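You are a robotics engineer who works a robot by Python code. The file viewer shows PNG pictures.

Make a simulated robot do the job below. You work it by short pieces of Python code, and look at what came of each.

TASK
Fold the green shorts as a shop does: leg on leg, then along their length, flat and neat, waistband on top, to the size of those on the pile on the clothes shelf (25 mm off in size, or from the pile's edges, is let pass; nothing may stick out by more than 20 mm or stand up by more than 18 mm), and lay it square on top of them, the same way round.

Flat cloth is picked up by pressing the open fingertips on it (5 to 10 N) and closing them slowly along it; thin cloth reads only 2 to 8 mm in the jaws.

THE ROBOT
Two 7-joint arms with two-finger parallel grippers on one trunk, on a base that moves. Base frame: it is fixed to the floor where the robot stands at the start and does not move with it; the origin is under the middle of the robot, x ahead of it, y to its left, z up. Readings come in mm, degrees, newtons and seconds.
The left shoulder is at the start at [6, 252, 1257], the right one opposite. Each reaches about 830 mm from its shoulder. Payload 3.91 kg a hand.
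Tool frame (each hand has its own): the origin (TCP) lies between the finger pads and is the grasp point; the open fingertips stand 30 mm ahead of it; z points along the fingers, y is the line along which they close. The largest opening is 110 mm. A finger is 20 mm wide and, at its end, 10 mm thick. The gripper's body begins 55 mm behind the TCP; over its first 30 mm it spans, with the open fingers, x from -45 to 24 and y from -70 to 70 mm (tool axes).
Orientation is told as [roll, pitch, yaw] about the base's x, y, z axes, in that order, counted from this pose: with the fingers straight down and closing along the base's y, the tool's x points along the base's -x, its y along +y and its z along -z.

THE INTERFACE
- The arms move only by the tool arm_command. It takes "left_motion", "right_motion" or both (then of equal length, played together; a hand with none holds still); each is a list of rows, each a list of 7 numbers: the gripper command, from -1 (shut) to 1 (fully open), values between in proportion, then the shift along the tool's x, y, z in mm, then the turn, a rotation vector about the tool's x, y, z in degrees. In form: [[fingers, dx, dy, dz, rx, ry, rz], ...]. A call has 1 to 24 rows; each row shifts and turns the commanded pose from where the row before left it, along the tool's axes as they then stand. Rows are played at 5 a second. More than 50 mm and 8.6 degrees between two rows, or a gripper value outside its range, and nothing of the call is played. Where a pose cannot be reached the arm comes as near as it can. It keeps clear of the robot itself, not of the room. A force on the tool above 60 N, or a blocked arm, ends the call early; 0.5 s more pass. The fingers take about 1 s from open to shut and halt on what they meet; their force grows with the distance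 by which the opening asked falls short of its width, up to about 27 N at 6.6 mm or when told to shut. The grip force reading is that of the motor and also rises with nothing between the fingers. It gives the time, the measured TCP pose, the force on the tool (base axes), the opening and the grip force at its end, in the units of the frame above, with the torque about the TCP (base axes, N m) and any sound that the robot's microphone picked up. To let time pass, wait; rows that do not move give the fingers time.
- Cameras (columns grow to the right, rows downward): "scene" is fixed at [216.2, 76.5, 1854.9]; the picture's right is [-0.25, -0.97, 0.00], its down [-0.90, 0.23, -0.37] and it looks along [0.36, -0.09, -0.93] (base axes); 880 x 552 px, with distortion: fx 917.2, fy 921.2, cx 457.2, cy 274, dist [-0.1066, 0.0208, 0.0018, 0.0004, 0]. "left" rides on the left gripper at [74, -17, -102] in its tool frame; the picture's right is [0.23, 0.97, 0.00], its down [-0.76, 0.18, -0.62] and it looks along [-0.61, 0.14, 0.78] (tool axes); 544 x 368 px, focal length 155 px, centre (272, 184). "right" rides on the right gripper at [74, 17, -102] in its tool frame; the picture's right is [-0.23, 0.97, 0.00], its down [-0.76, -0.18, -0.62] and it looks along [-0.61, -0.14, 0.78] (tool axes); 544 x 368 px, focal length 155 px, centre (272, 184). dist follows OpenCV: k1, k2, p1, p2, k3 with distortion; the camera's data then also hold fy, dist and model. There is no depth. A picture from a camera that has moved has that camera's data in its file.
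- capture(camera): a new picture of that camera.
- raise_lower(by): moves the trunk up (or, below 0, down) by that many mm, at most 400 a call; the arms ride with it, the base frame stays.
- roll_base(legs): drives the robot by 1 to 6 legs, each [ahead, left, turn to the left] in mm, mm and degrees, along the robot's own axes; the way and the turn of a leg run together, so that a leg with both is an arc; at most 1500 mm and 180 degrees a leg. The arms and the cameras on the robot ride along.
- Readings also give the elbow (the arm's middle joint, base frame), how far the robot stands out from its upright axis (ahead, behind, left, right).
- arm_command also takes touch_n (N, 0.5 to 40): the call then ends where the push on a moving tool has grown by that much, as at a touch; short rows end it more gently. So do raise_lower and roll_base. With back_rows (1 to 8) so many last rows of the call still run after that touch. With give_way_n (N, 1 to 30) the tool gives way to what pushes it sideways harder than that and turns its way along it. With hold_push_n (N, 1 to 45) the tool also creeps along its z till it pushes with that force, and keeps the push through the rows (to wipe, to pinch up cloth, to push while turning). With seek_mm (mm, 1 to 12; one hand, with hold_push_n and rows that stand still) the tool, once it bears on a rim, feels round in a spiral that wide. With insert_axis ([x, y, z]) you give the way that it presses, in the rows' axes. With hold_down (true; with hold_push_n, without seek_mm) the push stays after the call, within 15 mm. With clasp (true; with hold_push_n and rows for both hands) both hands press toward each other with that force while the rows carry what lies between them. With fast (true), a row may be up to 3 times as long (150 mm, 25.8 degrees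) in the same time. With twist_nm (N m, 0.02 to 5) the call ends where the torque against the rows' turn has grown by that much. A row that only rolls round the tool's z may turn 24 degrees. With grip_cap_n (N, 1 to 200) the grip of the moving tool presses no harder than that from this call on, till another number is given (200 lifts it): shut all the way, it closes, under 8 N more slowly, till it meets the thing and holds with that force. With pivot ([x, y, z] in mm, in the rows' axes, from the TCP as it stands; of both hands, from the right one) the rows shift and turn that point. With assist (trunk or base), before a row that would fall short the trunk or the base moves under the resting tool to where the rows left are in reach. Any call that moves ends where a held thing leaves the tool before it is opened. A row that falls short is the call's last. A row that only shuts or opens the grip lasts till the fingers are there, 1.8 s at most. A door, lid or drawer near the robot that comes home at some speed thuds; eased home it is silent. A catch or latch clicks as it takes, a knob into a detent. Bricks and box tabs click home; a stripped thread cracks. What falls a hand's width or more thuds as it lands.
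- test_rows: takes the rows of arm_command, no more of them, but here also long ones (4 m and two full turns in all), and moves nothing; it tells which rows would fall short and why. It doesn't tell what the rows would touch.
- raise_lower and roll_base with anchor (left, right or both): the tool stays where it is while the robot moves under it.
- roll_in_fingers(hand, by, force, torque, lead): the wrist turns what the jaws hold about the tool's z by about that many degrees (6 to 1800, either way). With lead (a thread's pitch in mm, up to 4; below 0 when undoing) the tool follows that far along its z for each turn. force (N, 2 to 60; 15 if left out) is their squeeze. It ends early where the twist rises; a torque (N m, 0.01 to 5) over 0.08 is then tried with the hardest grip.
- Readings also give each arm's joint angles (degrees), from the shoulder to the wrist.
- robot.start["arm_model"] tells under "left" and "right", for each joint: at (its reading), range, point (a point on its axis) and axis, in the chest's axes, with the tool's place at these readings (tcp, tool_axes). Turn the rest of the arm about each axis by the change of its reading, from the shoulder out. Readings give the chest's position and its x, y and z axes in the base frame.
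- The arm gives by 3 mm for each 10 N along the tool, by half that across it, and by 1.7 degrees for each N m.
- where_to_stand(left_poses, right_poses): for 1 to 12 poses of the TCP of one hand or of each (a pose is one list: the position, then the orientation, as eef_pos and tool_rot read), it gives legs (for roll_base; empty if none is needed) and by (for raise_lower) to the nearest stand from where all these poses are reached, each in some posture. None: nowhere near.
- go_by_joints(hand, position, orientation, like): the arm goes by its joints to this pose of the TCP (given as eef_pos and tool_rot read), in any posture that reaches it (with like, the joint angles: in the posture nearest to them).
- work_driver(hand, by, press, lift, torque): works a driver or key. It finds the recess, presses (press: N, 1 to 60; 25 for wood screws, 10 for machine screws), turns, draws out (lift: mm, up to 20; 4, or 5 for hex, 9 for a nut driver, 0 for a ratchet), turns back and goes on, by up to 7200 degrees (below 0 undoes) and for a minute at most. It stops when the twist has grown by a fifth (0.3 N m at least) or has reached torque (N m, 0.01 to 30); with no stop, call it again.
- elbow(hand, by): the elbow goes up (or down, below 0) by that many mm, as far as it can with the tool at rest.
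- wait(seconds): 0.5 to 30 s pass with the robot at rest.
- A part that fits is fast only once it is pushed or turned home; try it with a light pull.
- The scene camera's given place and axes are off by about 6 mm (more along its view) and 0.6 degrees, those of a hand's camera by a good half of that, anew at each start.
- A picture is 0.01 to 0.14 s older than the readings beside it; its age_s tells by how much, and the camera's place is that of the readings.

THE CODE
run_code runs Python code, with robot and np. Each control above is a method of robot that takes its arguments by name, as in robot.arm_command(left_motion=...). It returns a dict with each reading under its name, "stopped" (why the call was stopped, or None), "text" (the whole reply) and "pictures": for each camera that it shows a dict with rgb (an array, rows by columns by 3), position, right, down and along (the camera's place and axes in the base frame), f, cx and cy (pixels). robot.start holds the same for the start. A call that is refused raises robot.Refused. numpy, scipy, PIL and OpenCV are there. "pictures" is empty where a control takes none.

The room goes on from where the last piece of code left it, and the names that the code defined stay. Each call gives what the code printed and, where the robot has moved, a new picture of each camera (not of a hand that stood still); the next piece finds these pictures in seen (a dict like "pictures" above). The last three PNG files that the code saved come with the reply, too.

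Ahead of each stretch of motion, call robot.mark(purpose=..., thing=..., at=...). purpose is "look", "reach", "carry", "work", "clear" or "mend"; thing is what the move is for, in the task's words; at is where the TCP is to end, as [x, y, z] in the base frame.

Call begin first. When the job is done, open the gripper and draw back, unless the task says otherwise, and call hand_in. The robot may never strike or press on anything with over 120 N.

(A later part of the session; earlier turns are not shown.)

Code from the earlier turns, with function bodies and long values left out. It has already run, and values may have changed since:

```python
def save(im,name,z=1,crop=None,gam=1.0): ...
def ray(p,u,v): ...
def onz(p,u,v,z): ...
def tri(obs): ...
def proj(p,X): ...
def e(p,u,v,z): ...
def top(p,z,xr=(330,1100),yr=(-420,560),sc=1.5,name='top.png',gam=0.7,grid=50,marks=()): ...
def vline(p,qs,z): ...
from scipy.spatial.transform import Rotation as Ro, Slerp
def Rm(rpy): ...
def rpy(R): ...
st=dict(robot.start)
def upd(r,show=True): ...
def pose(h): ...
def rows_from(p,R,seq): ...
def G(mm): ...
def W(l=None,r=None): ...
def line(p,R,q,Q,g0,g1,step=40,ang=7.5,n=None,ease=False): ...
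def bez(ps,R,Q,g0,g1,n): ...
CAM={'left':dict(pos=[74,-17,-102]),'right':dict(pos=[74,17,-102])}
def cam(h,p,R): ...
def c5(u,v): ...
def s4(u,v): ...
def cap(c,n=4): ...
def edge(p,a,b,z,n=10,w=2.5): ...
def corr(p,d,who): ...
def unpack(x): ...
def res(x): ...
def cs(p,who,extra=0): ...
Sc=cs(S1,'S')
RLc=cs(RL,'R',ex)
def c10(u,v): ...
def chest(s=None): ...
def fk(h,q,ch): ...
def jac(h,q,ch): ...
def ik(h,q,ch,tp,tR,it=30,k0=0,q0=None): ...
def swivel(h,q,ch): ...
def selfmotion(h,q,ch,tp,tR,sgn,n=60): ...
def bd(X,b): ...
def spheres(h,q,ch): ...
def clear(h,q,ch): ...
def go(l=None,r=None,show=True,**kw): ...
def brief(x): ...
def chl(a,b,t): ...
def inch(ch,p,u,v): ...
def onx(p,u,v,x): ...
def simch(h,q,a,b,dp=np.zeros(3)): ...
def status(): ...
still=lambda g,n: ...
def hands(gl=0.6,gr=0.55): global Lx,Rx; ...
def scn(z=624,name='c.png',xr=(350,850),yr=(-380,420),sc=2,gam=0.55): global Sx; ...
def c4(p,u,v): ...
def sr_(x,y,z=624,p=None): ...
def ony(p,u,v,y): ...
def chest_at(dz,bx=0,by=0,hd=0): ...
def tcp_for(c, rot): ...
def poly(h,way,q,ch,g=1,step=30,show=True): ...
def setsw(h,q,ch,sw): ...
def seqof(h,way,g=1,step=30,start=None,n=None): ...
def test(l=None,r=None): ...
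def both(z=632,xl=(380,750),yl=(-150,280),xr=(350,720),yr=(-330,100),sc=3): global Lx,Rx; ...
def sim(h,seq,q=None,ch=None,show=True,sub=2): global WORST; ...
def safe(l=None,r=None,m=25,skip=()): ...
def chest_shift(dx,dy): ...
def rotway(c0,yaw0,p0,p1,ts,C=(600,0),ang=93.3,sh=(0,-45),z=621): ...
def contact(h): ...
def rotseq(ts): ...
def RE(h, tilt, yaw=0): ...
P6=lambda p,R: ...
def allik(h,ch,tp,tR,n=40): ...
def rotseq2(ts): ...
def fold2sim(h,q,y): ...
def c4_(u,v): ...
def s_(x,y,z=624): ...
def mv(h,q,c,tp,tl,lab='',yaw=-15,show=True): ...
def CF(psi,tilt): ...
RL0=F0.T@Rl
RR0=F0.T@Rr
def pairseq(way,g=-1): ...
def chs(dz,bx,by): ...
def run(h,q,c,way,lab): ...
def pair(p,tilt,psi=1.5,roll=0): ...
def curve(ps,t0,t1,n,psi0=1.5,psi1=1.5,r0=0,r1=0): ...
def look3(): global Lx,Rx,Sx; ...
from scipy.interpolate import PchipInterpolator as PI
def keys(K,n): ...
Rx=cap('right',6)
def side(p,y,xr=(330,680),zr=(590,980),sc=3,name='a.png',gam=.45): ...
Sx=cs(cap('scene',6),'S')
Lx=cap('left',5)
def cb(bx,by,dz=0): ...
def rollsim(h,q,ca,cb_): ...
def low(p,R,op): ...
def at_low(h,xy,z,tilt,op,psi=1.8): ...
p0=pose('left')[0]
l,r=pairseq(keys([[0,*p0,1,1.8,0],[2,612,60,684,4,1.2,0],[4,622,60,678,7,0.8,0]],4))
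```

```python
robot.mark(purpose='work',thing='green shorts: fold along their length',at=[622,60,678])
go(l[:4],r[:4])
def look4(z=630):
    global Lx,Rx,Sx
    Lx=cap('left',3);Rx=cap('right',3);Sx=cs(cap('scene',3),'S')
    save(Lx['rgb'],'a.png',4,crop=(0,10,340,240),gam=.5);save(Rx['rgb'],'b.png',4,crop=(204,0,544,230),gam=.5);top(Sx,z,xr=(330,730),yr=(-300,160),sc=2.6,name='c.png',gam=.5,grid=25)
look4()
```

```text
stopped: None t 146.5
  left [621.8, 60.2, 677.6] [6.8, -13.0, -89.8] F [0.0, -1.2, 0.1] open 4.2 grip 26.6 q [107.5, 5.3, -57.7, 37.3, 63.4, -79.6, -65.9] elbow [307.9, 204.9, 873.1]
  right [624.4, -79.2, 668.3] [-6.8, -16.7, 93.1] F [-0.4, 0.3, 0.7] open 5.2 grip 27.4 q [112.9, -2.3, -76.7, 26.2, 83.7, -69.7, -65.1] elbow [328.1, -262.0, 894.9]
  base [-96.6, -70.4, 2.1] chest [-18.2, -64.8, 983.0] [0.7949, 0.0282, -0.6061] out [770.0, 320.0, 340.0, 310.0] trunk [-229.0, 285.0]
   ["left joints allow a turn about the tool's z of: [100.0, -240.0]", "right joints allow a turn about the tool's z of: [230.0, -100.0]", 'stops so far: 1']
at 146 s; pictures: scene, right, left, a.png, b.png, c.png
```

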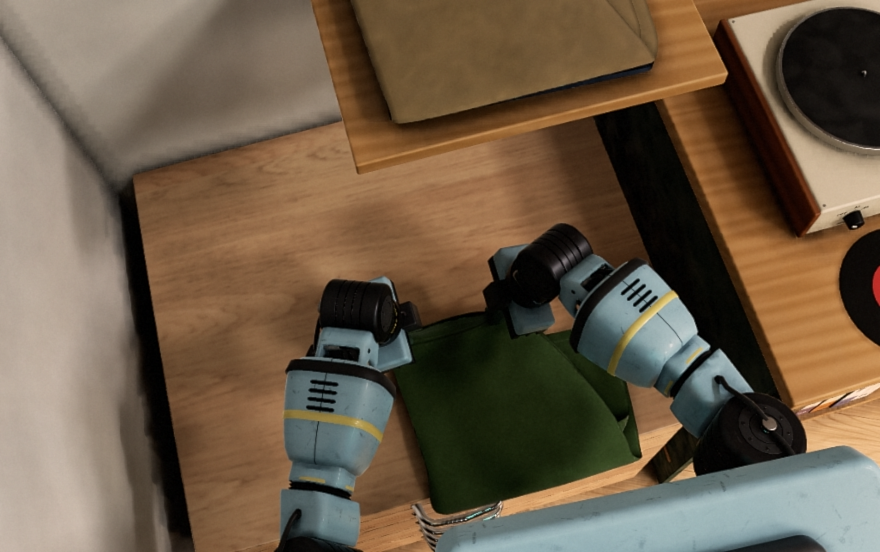

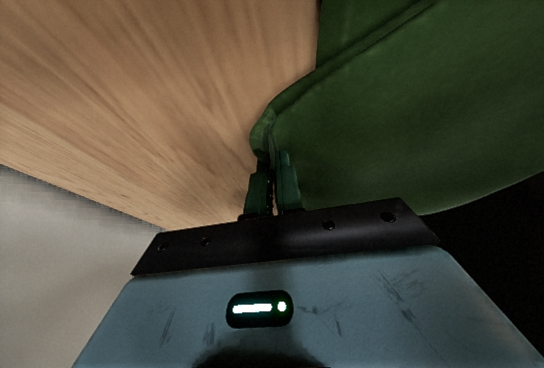

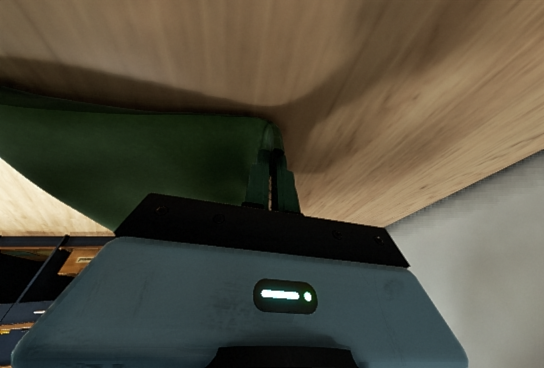

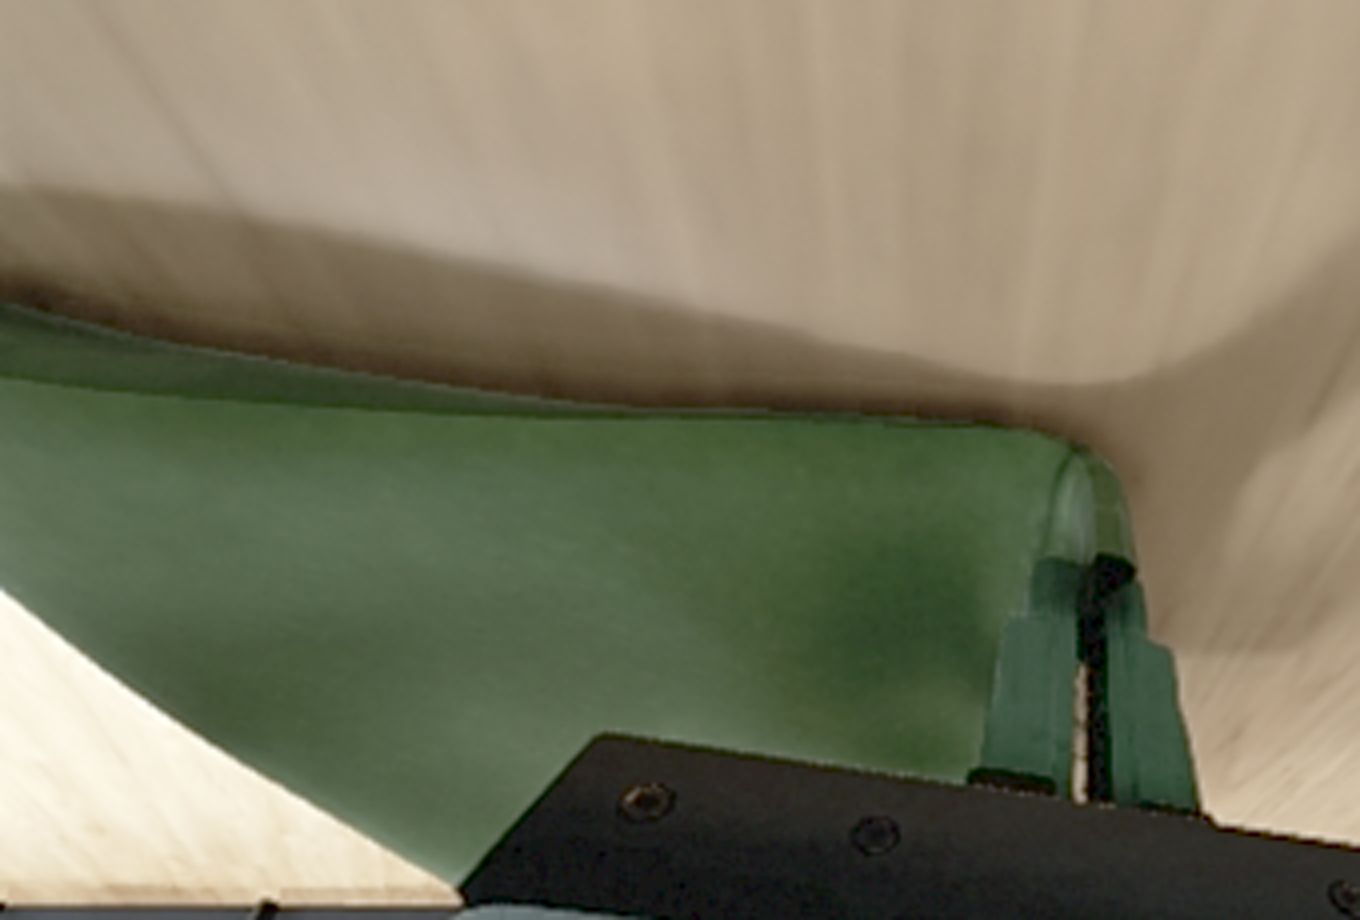

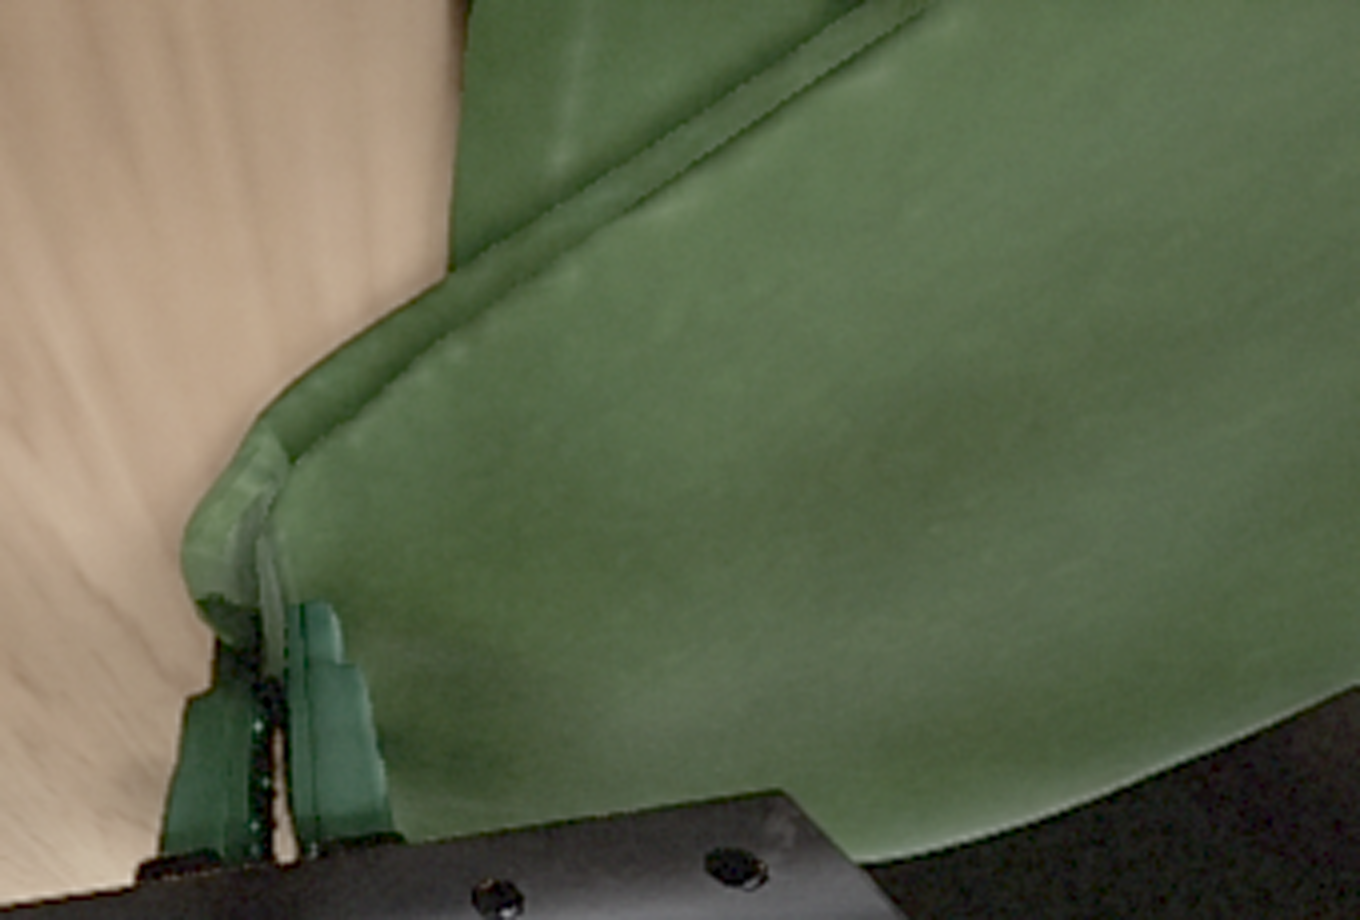

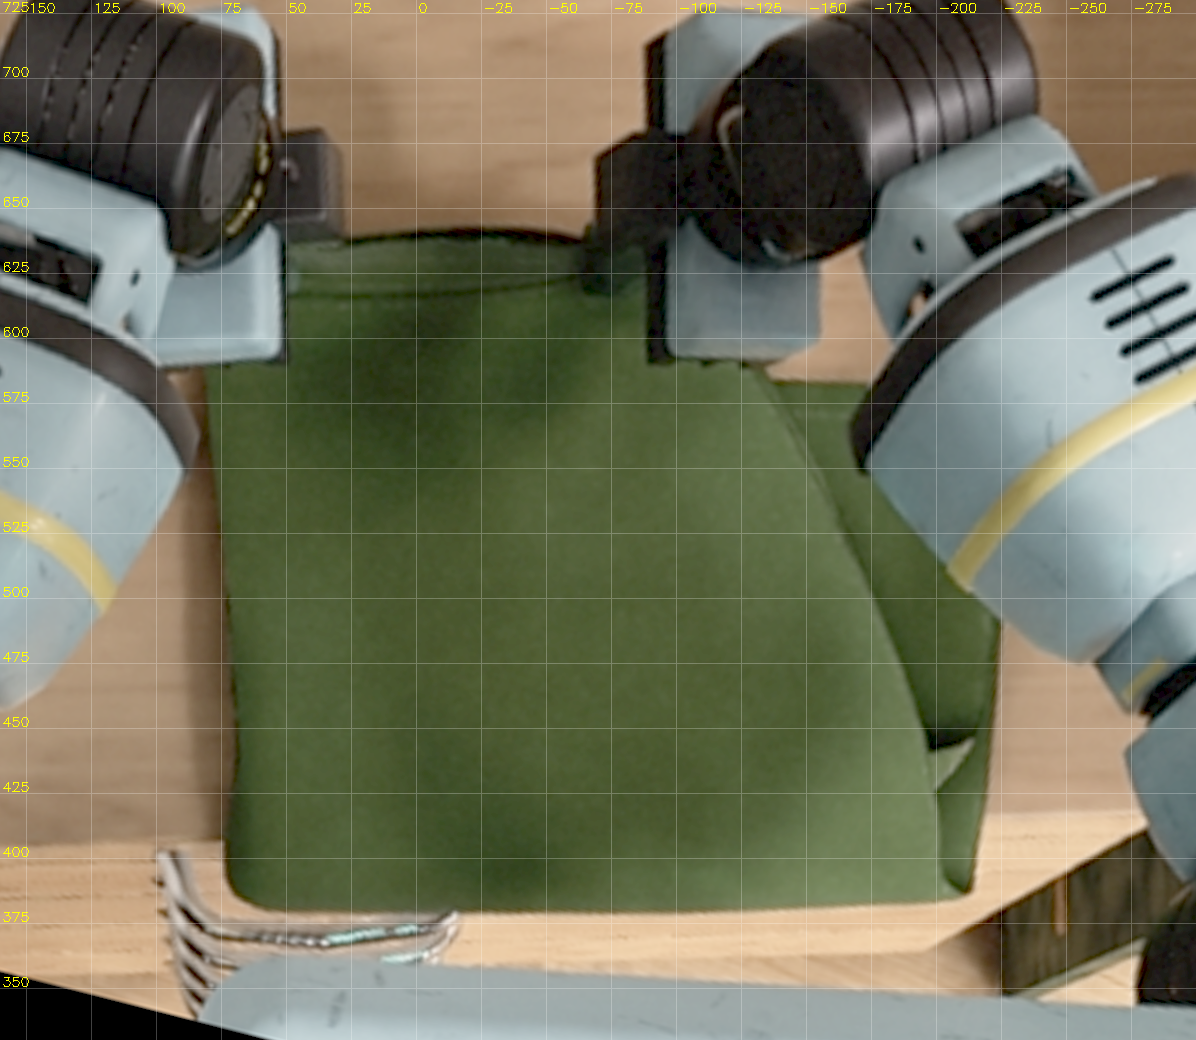

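```python
S_={}
for h,y in(('left',60),('right',-80)):
    p,R=pose(h)
    s=[(G(18),p+[3,0,0],R),(G(34),p+[9,0,0],R)]
    a,A=at_low(h,(652,y),634,15,36,.8);b,B=at_low(h,(678,y),631,24,36,.8)
    s+=line(p+[9,0,0],R,a,A,G(36),G(36),n=3)+line(a,A,b,B,G(36),G(36),n=3)
    S_[h]=s;print(h,a.round(0),b.round(0),low(b,B,36).round(0))
robot.mark(purpose='work',thing='waistband: stroke it flat',at=[678,60,670])
if safe(S_['left'],S_['right']):
    go(S_['left'],S_['right']);look4()
```

```text
left [652.  60. 672.] [678.  60. 671.] [665.  63. 631.]
right [652. -80. 672.] [678. -80. 671.] [665. -81. 631.]
left err 0.0 lim (25, 2, 1) q [108.   3. -59.  31.  58. -60. -71.] elbow [308. 190. 872.] sw 56 {}
right err 12.0 lim (10, 4, 1) q [113.  -4. -78.  21.  79. -53. -70.] elbow [ 325. -251.  894.] sw 74 {}
every row is in reach
stopped: None t 148.6
  left [677.1, 60.0, 671.3] [24.8, -11.9, -93.9] F [0.2, -0.1, 0.1] open 36.0 grip 0.0 q [106.8, 3.5, -58.1, 32.8, 56.9, -60.8, -70.1] elbow [307.0, 194.0, 868.8]
  right [675.8, -80.8, 670.5] [-24.7, -15.5, 98.5] F [0.7, -0.4, 0.8] open 35.7 grip 0.0 q [112.0, -2.3, -77.2, 25.5, 77.0, -53.3, -67.8] elbow [326.1, -261.9, 890.0]
  base [-96.6, -70.5, 2.1] chest [-18.2, -65.0, 983.0] [0.7948, 0.0282, -0.6062] out [820.0, 320.0, 330.0, 310.0] trunk [-229.0, 285.0]
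   ["left joints allow a turn about the tool's z of: [100.0, -250.0]", "right joints allow a turn about the tool's z of: [240.0, -100.0]", 'stops so far: 1']
at 149 s; pictures: scene, right, left, a.png, b.png, c.png
```

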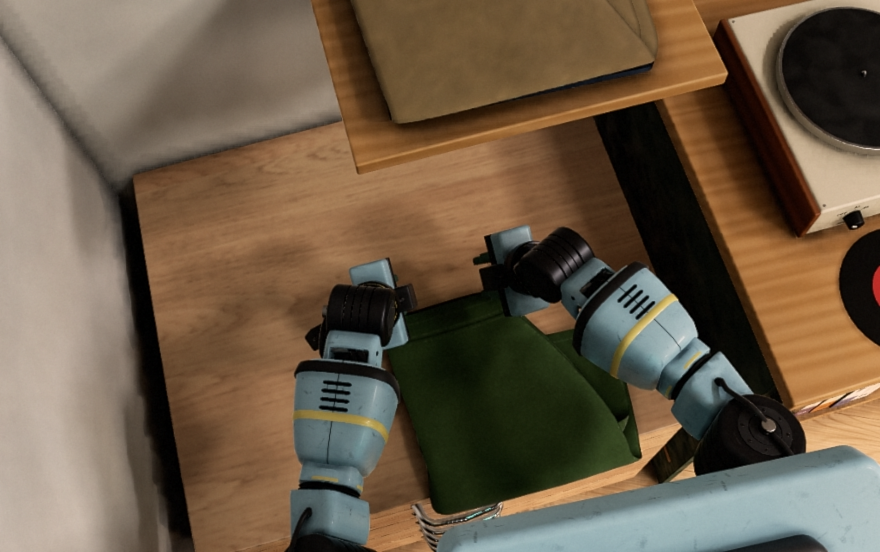

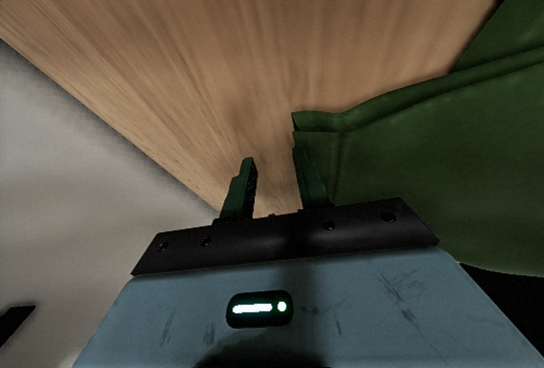

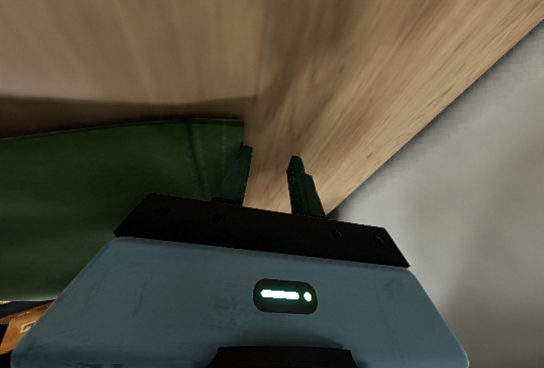

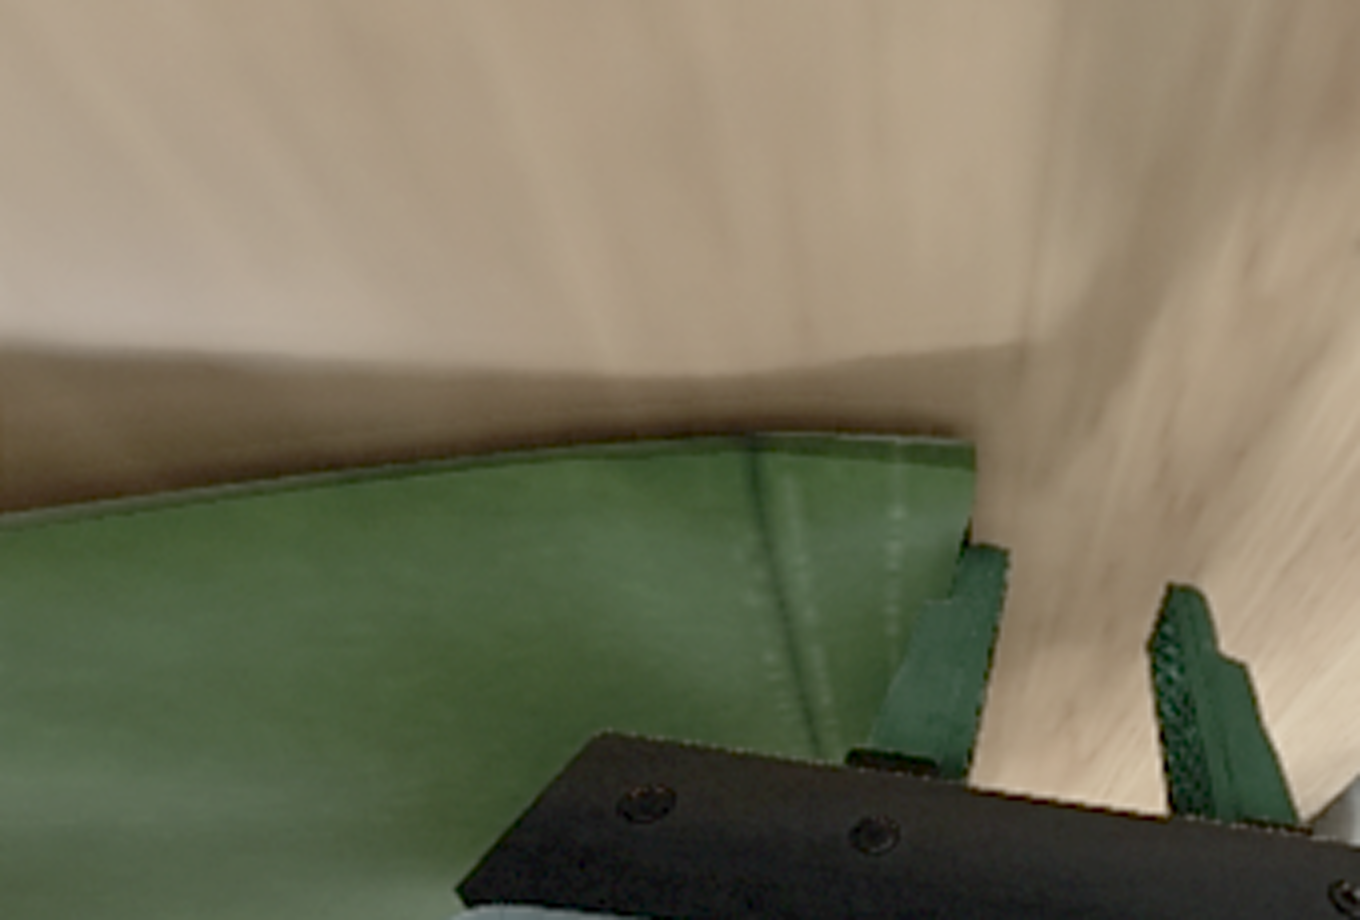

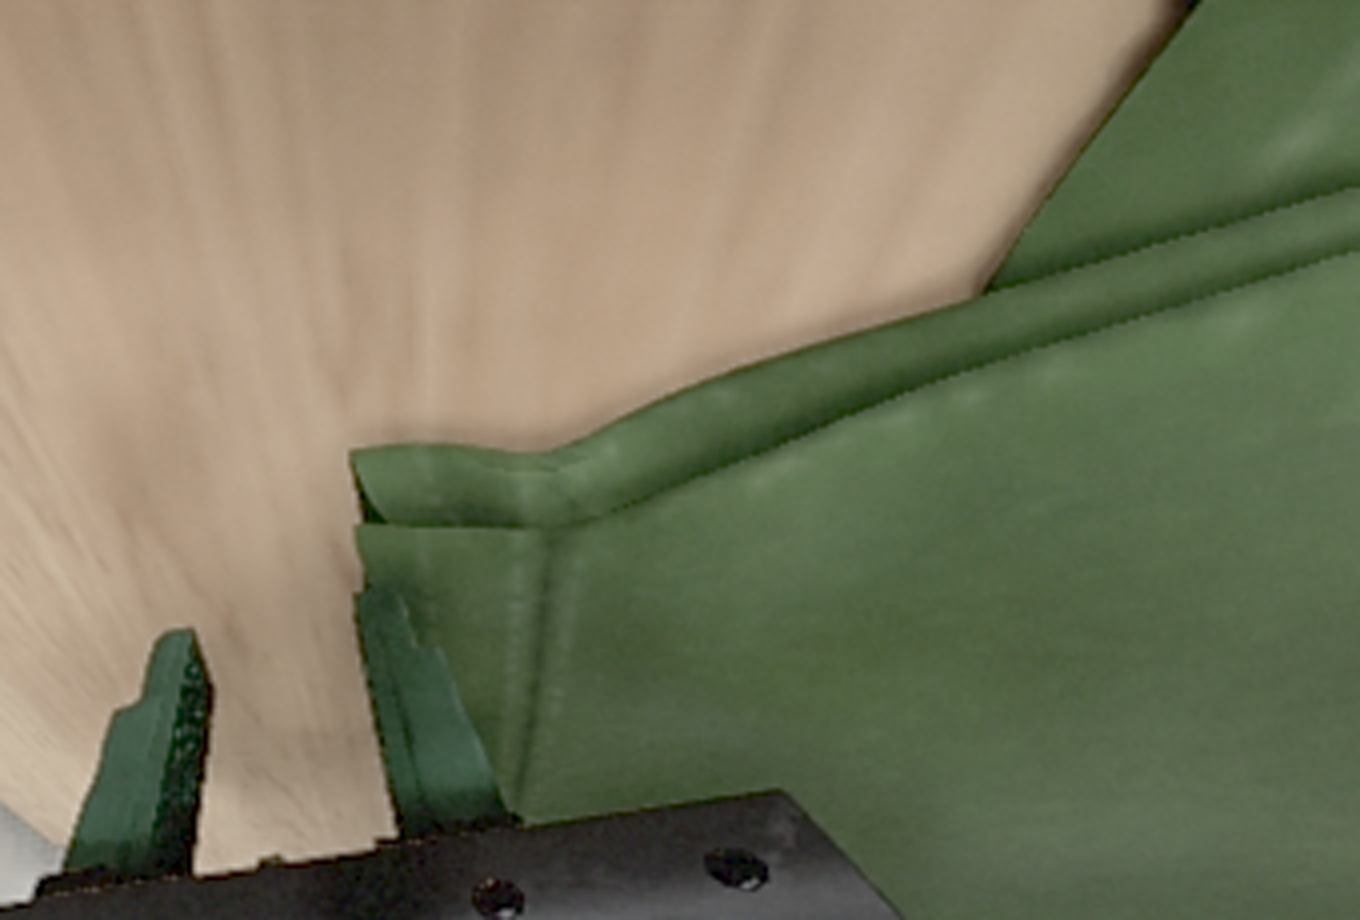

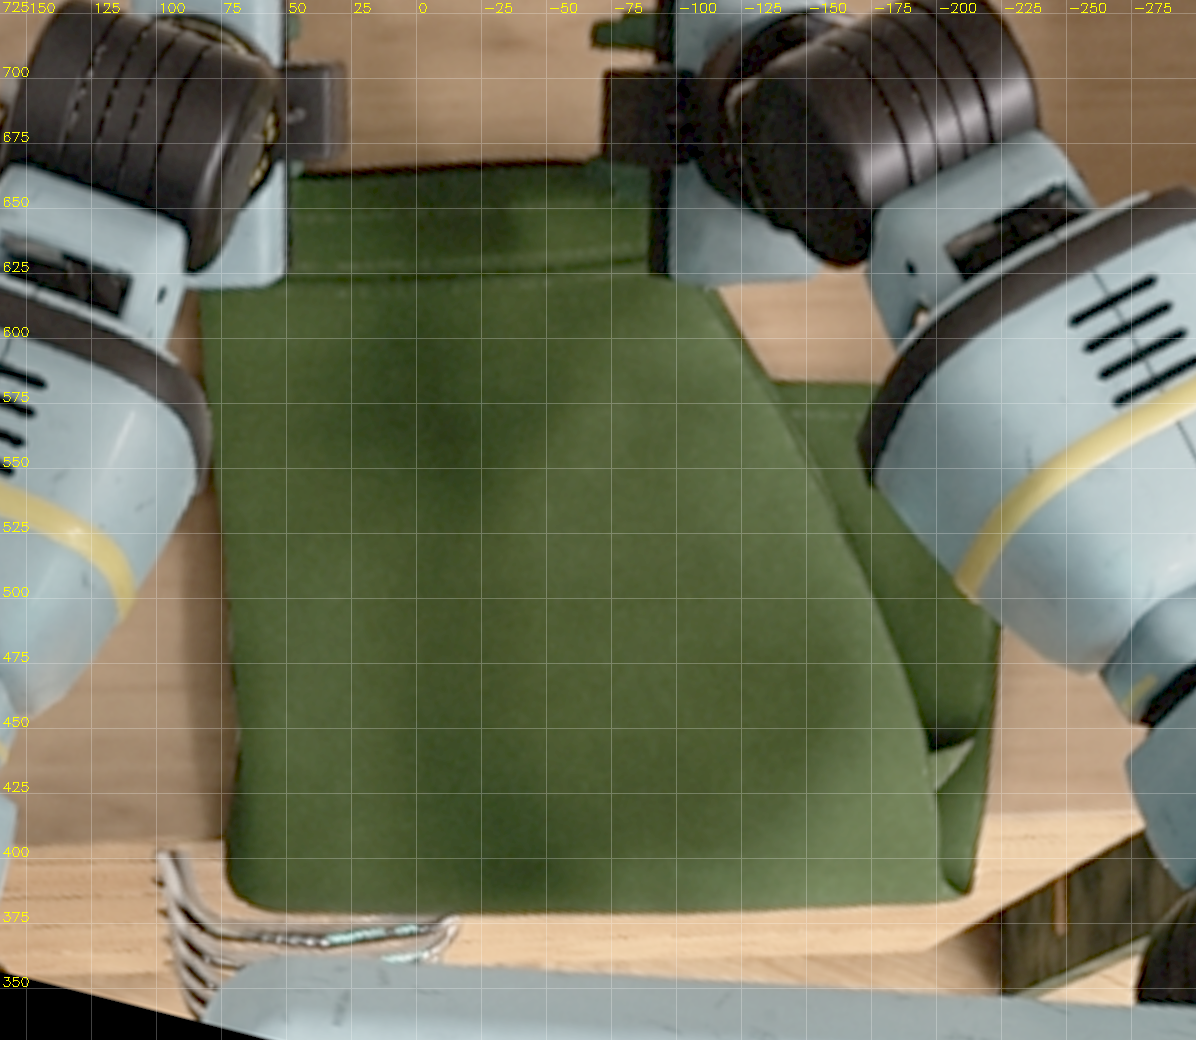

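```python
print(RLc['position'],RLc['along'])
top(RLc,1084,xr=(640,1040),yr=(-350,100),sc=2.6,name='a.png',gam=.6,grid=25)
save(RLc['rgb'],'b.png',2.5,gam=.6)
top(Sc,1084,xr=(640,1040),yr=(-350,100),sc=2.6,name='c.png',gam=.6,grid=25)
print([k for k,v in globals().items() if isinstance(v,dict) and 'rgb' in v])
```

```text
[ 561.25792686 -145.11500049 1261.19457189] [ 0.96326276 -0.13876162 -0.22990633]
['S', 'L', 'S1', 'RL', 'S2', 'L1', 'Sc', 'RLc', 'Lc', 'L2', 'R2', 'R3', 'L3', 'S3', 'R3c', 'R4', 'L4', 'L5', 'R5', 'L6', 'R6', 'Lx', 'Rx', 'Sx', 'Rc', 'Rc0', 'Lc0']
at 149 s; pictures: a.png, b.png, c.png
```

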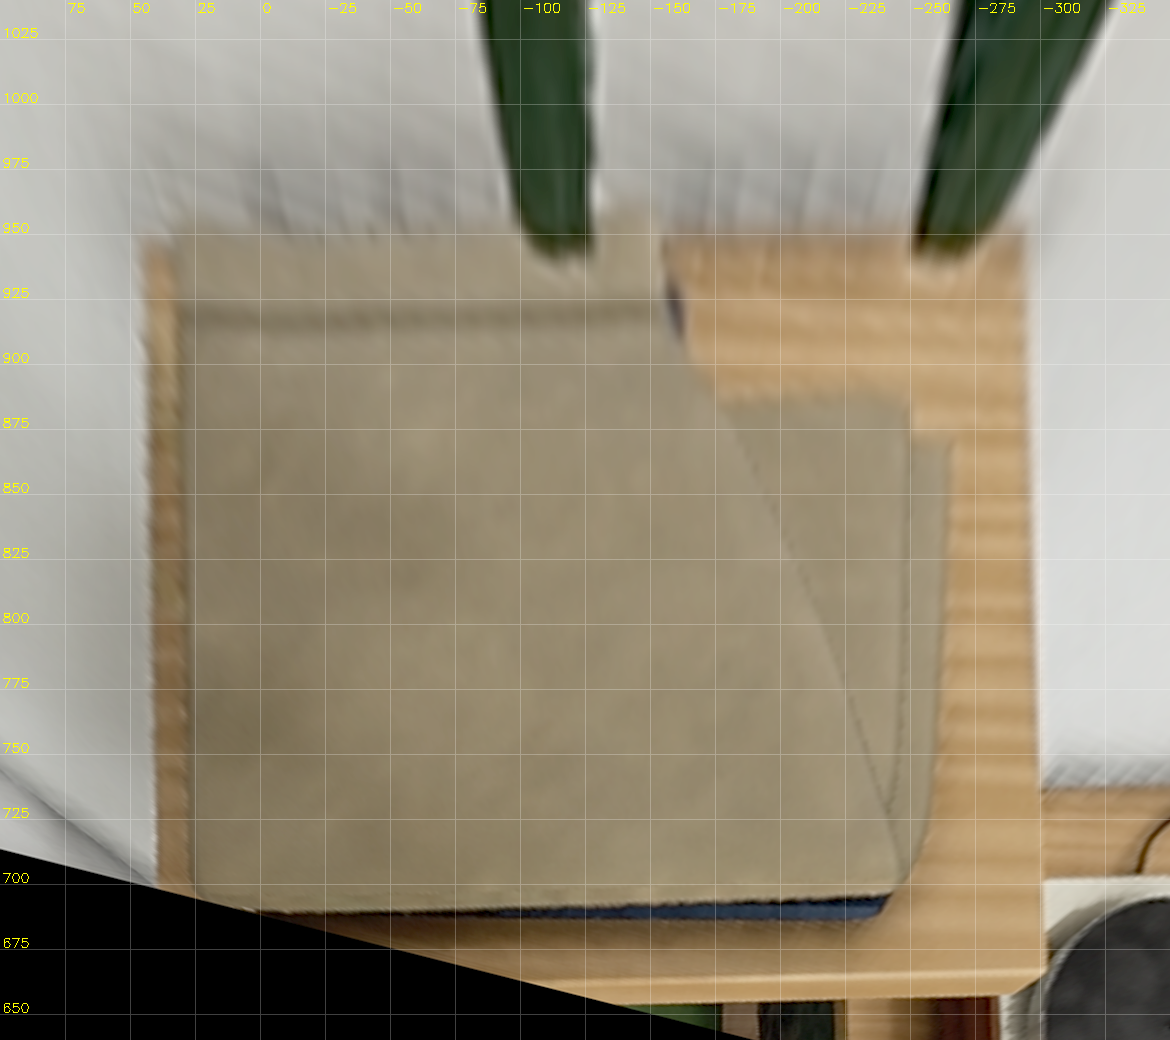

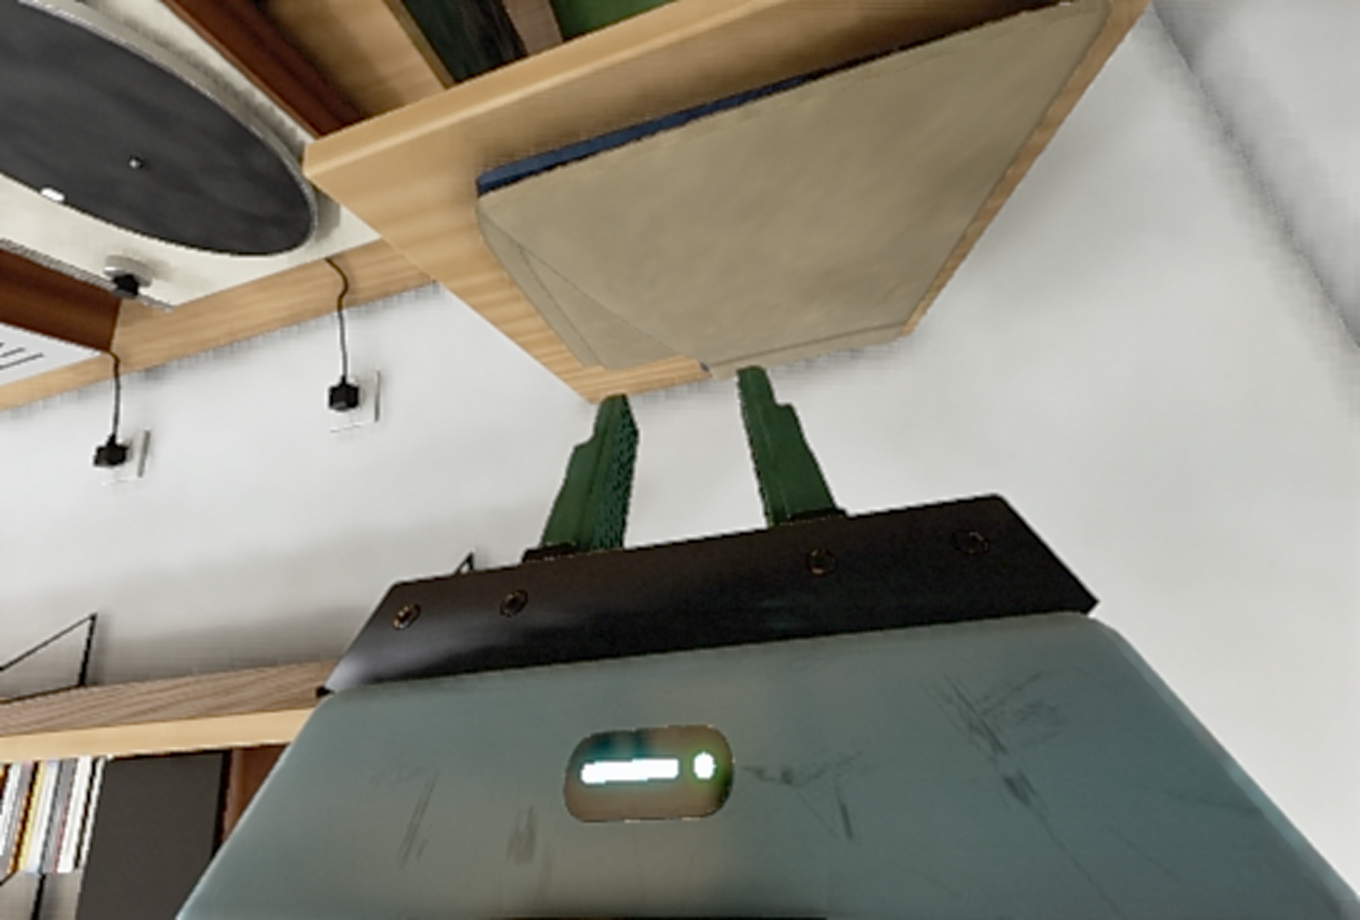

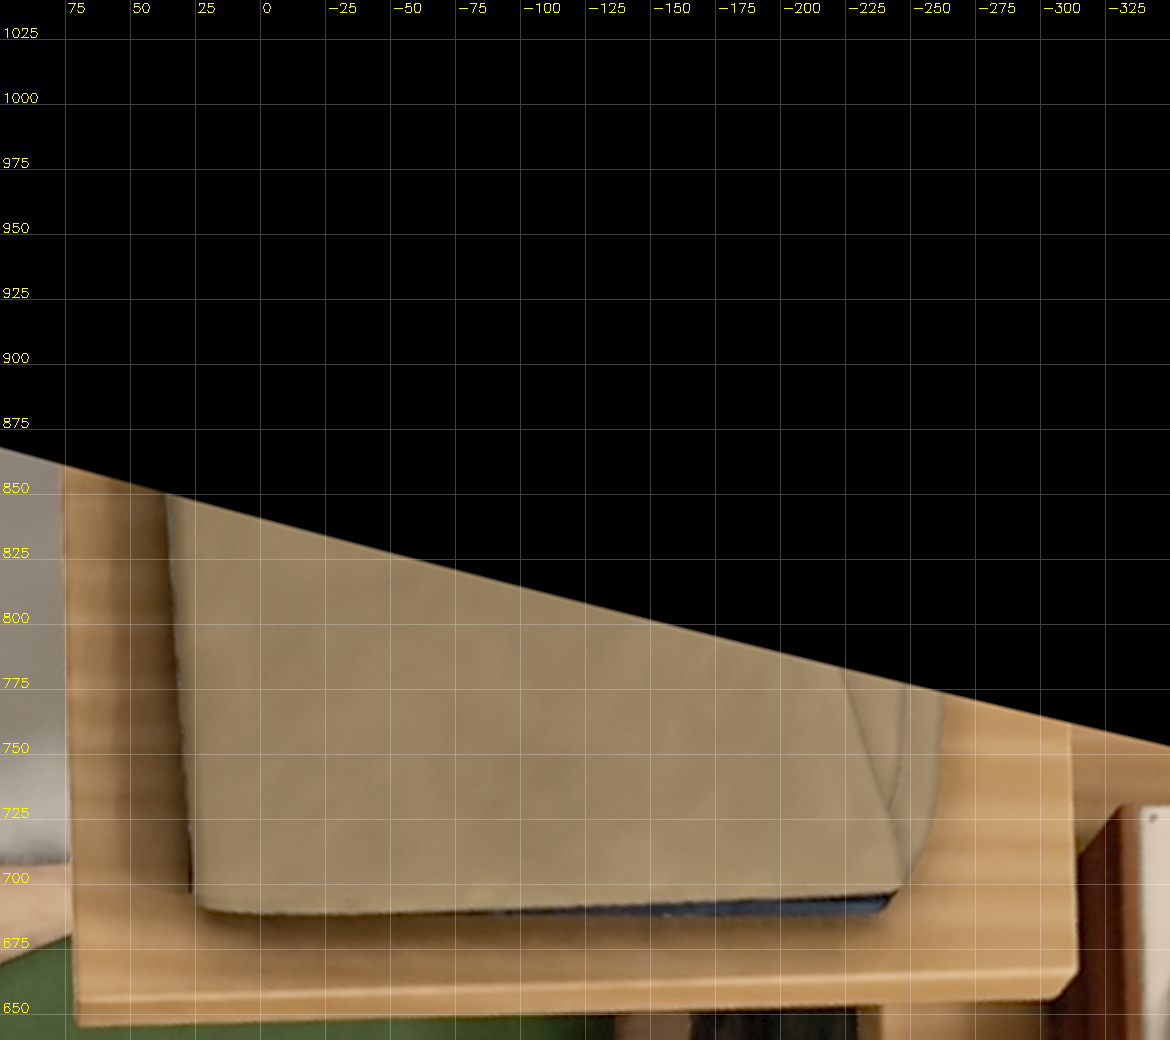

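```python
print(CAM['left'])
def fake(h,p,rot):
    R=Rm(rot);c=CAM[h];ref=Lx if h=='left' else Rx;p0_,R0_=pose(h)
    d=dict(ref);d['position']=np.array(p)+R@(R0_.T@(np.array(ref['position'])-p0_))
    for k in('right','down','along'): d[k]=R@(R0_.T@np.array(ref[k]))
    return cs(d,'L' if h=='left' else 'R')
P1=fake('left',[589.5,-3.2,1145.6],[47.5,0.7,-94.6]);P0=fake('left',[566.2,12.0,1127.2],[48.6,-9.2,-97.8])
u1=lambda u,v:(60+(u+.5)/4-.5,(v+.5)/4-.5);u0=lambda u,v:((u+.5)/2.5-.5,(v+.5)/2.5-.5)
save(RLc['rgb'],'a.png',14,crop=(320,105,400,160),gam=.7);save(RLc['rgb'],'b.png',14,crop=(220,120,310,170),gam=.7)
print(P1['position'],P0['position'])
print('shelf rear-left',onz(P1,*u1(1218,262),1056),ony(P1,*u1(1218,262),79))
print('shelf front-left',onz(P1,*u1(845,230),1056))
print('near-left',tri([(P1,*u1(935,428)),(Sc,*proj(Sc,np.array([694,23,1084]))[0])]))
print('far-left',tri([(P1,*u1(1198,355)),(RLc,*u0(905,334))]),tri([(P0,*u0(940,210)),(RLc,*u0(905,334))]))
print('shelf rear-left tri',tri([(P1,*u1(1218,262)),(RLc,*u0(913,333))]))
```

```text
{'pos': [74, -17, -102], 'right': array([2.26407488e-01, 9.73996627e-01, 1.75759674e-04]), 'down': array([-0.7607896 ,  0.17696298, -0.62446284]), 'along': array([-0.60828622,  0.14125049,  0.78102151])}
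[ 506.96661978   79.09072988 1206.17634552] [ 488.49439339  107.85677972 1172.21481084]
shelf rear-left [ 991.29428095   81.60837773 1056.        ] [ 489.51263297   79.         1211.58833447]
shelf front-left [ 669.4907817    69.99120453 1056.        ]
near-left (array([ 695.1,   23.8, 1083. ]), [0.9, 0.9])
far-left (array([ 945.5,   41. , 1082.2]), [0.7, 0.7]) (array([ 948.7,   42.3, 1079.8]), [1.6, 1.6])
shelf rear-left tri (array([1012.8,   82.2, 1050.9]), [1.6, 1.6])
at 149 s; pictures: a.png, b.png
```

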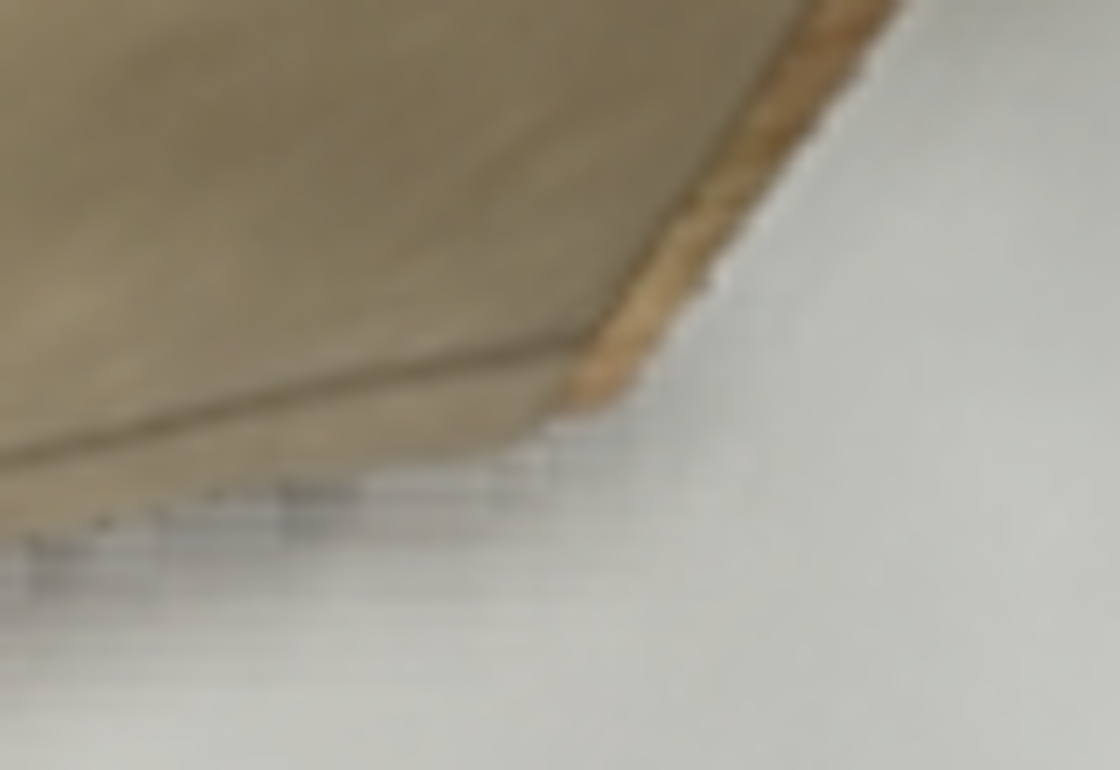

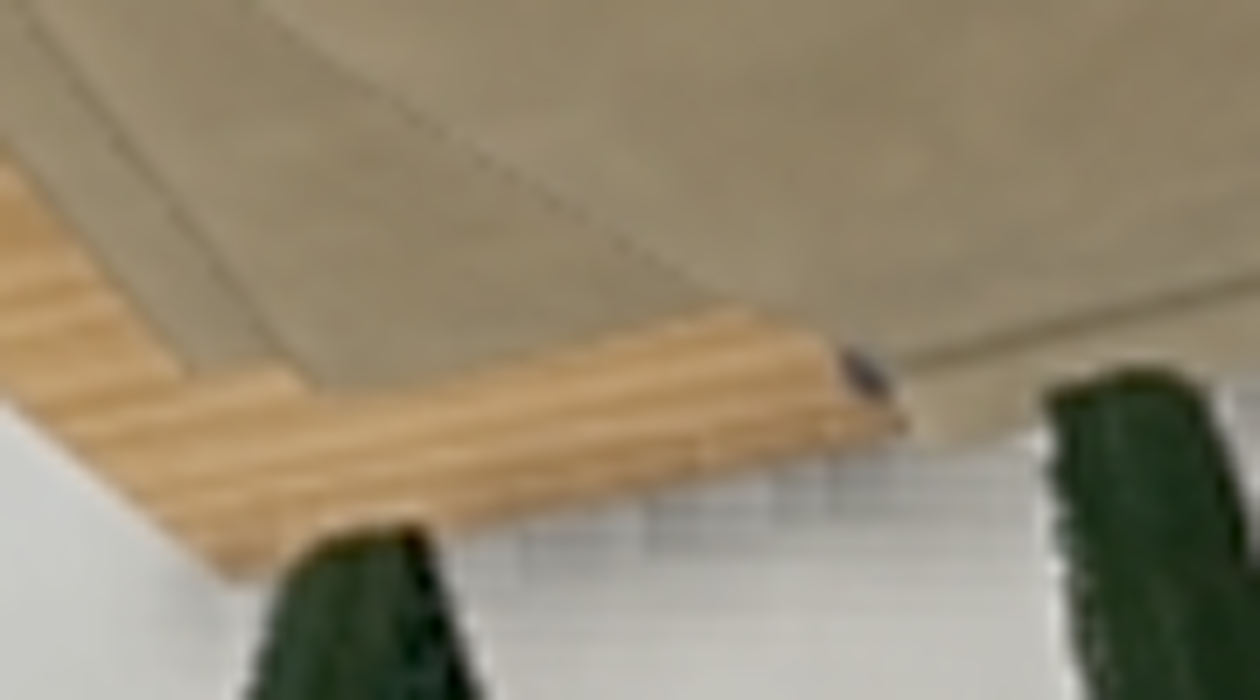

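```python
a_=lambda u,v:(320+(u+.5)/14-.5,105+(v+.5)/14-.5)
for nm,rp,lp1,lp0 in(('waist corner',a_(535,436),u1(1198,355),u0(940,210)),('seam end',a_(588,342),u1(1172,362),None),('shelf rear',a_(612,410),u1(1218,262),u0(960,147))):
    print(nm,tri([(P1,*lp1),(RLc,*rp)]),tri([(P0,*lp0),(RLc,*rp)]) if lp0 else '')
b_=lambda u,v:(220+(u+.5)/14-.5,120+(v+.5)/14-.5)
for z in(1084,1080,1076):print(z,onz(RLc,*a_(535,436),z).round(0),onz(RLc,*b_(925,455),z).round(0),onz(RLc,*b_(320,398),z).round(0),onz(RLc,*b_(190,378),z).round(0))
print('shelf',onz(RLc,*a_(612,410),1056),onz(RLc,*b_(235,585),1056))
```

```text
waist corner (array([ 964.9,   39.5, 1077.1]), [1.1, 1.1]) (array([ 966. ,   39.7, 1076.2]), [1.5, 1.5])
seam end (array([ 931.2,   36.5, 1076.1]), [2.2, 2.2]) 
shelf rear (array([1023.2,   82.2, 1047.8]), [1.7, 1.7]) (array([1019.2,   79.8, 1048.4]), [3.0, 3.0])
1084 [ 952.   34. 1084.] [ 960. -152. 1084.] [ 886. -250. 1084.] [ 871. -266. 1084.]
1080 [ 961.   38. 1080.] [ 969. -152. 1080.] [ 894. -252. 1080.] [ 878. -269. 1080.]
1076 [ 970.   42. 1076.] [ 978. -153. 1076.] [ 901. -254. 1076.] [ 885. -272. 1076.]
shelf [1009.18330591   75.58165621 1056.        ] [1015.34194105 -316.57351218 1056.        ]
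at 149 s; pictures: none, as the robot has not moved
```

```python
c1=chest()
def topre(h,y,tl=62,yaw=-12,x=322,z=655,st0=None):
    p,R=st0 or pose(h)
    return bez([p,p+[-5,0,70],[480,(p[1]+y)/2,745],[x-25,y,740],[x,y,z]],R,RE(h,tl,yaw),G(36),G(64),14)
for h,y in(('left',58),('right',-185)):
    s=topre(h,y);sim(h,s)
    for dsw in(-8,-16):
        q=setsw(h,st[h+'_joint angles'],c1,swivel(h,st[h+'_joint angles'],c1)+dsw);print(dsw,end=' ');sim(h,s,q)
print([ (x[1].round(0)) for x in s])
```

```text
left err 0.0 lim (3, 4, 11) q [ 63.  44. -79. 136. -26. -74.  -9.] elbow [ 99. 401. 738.] sw 58 {'frame': (21, 'elbow', 5), 'lwall': (63, 'fore', 4)}
-8 left err 0.0 lim (3, 4, 11) q [ 51.  41. -66. 136. -27. -69. -19.] elbow [ 55. 387. 711.] sw 47 {'frame': (49, 'elbow', 5)}
-16 left err 0.0 lim (3, 4, 11) q [ 42.  37. -57. 136. -26. -66. -26.] elbow [ 23. 371. 694.] sw 39 {}
right err 0.0 lim (2, 4, 11) q [  88.   45. -108.  137.  -26.  -86.   12.] elbow [ 206. -524.  801.] sw 79 {'cab': (27, 'fore', 5)}
-8 right err 0.0 lim (2, 4, 11) q [ 75.  47. -94. 137. -28. -82.   3.] elbow [ 167. -532.  772.] sw 69 {'cab': (5, 'fore', 3)}
-16 right err 0.0 lim (2, 4, 11) q [ 67.  47. -85. 137. -29. -79.  -2.] elbow [ 140. -532.  754.] sw 63 {'cab': (-11, 'fore', 3)}
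[array([661., -84., 697.]), array([636., -91., 712.]), array([607., -99., 721.]), array([ 578., -107.,  726.]), array([ 548., -115.,  730.]), array([ 519., -123.,  732.]), array([ 489., -132.,  732.]), array([ 459., -140.,  731.]), array([ 430., -149.,  729.]), array([ 401., -157.,  724.]), array([ 372., -166.,  717.]), array([ 345., -174.,  705.]), array([ 324., -182.,  685.]), array([ 322., -185.,  655.])]
at 149 s; pictures: none, as the robot has not moved
```

```python
def kseq(h,K,n,st0=None):
    # K rows: t,x,y,z,tilt,yaw,opening
    K=np.array(K,float);f=PI(K[:,0],K[:,1:]);p,R=st0 or pose(h)
    R0=RE(h,K[0,4],K[0,5]);dR=Ro.from_matrix(R@R0.T).as_rotvec();out=[]
    for i,t in enumerate(np.linspace(K[0,0],K[-1,0],n+1)[1:]):
        v=f(t);a=max(0,1-(i+1)/(n*.5))
        out.append((G(v[5]) if v[5]>0 else -1,v[:3],Ro.from_rotvec(dR*a).as_matrix()@RE(h,v[3],v[4])))
    return out
pl=pose('left')[0];pr=pose('right')[0]
for yw,zr in((-3,740),(-3,770),(3,770)):
    l=kseq('left',[[0,*pl,24,-15,36],[2,665,58,705,27,-13,40],[7,520,50,725,48,yw,56],[11,390,52,722,64,yw,64],[13,338,54,700,68,-8,64],[15,332,56,650,66,-10,64]],15)
    r=kseq('right',[[0,*pr,24,-15,36],[2,665,-83,712,27,-13,40],[7,520,-110,zr,46,yw,56],[11,395,-160,735,62,yw,64],[13,340,-178,702,68,-8,64],[15,334,-184,650,66,-10,64]],15)
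    print(yw,zr);safe(l,r)
```

```text
-3 740
left err 0.0 lim (6, 4, 12) q [ 71.  42. -89. 132. -31. -78.  -1.] elbow [129. 395. 750.] sw 64 {'frame': (29, 'elbow', 7), 'lwall': (69, 'elbow', 6)}
right err 0.0 lim (4, 4, 12) q [ 101.   38. -123.  134.  -25.  -94.   23.] elbow [ 255. -492.  832.] sw 92 {'cab': (43, 'fore', 8)}
every row is in reach
-3 770
left err 0.0 lim (6, 4, 12) q [ 71.  42. -89. 132. -31. -78.  -1.] elbow [129. 395. 750.] sw 64 {'frame': (29, 'elbow', 7), 'lwall': (69, 'elbow', 6)}
right err 0.0 lim (4, 4, 12) q [ 102.   37. -124.  134.  -25.  -94.   24.] elbow [ 258. -490.  835.] sw 93 {'cab': (48, 'fore', 11)}
every row is in reach
3 770
left err 0.0 lim (6, 4, 12) q [ 77.  42. -95. 132. -31. -80.   3.] elbow [148. 395. 763.] sw 68 {'frame': (33, 'elbow', 7)}
right err 0.0 lim (4, 4, 12) q [ 107.   34. -130.  134.  -23.  -96.   29.] elbow [ 276. -475.  853.] sw 99 {'cab': (45, 'fore', 11)}
every row is in reach
at 149 s; pictures: scene
```

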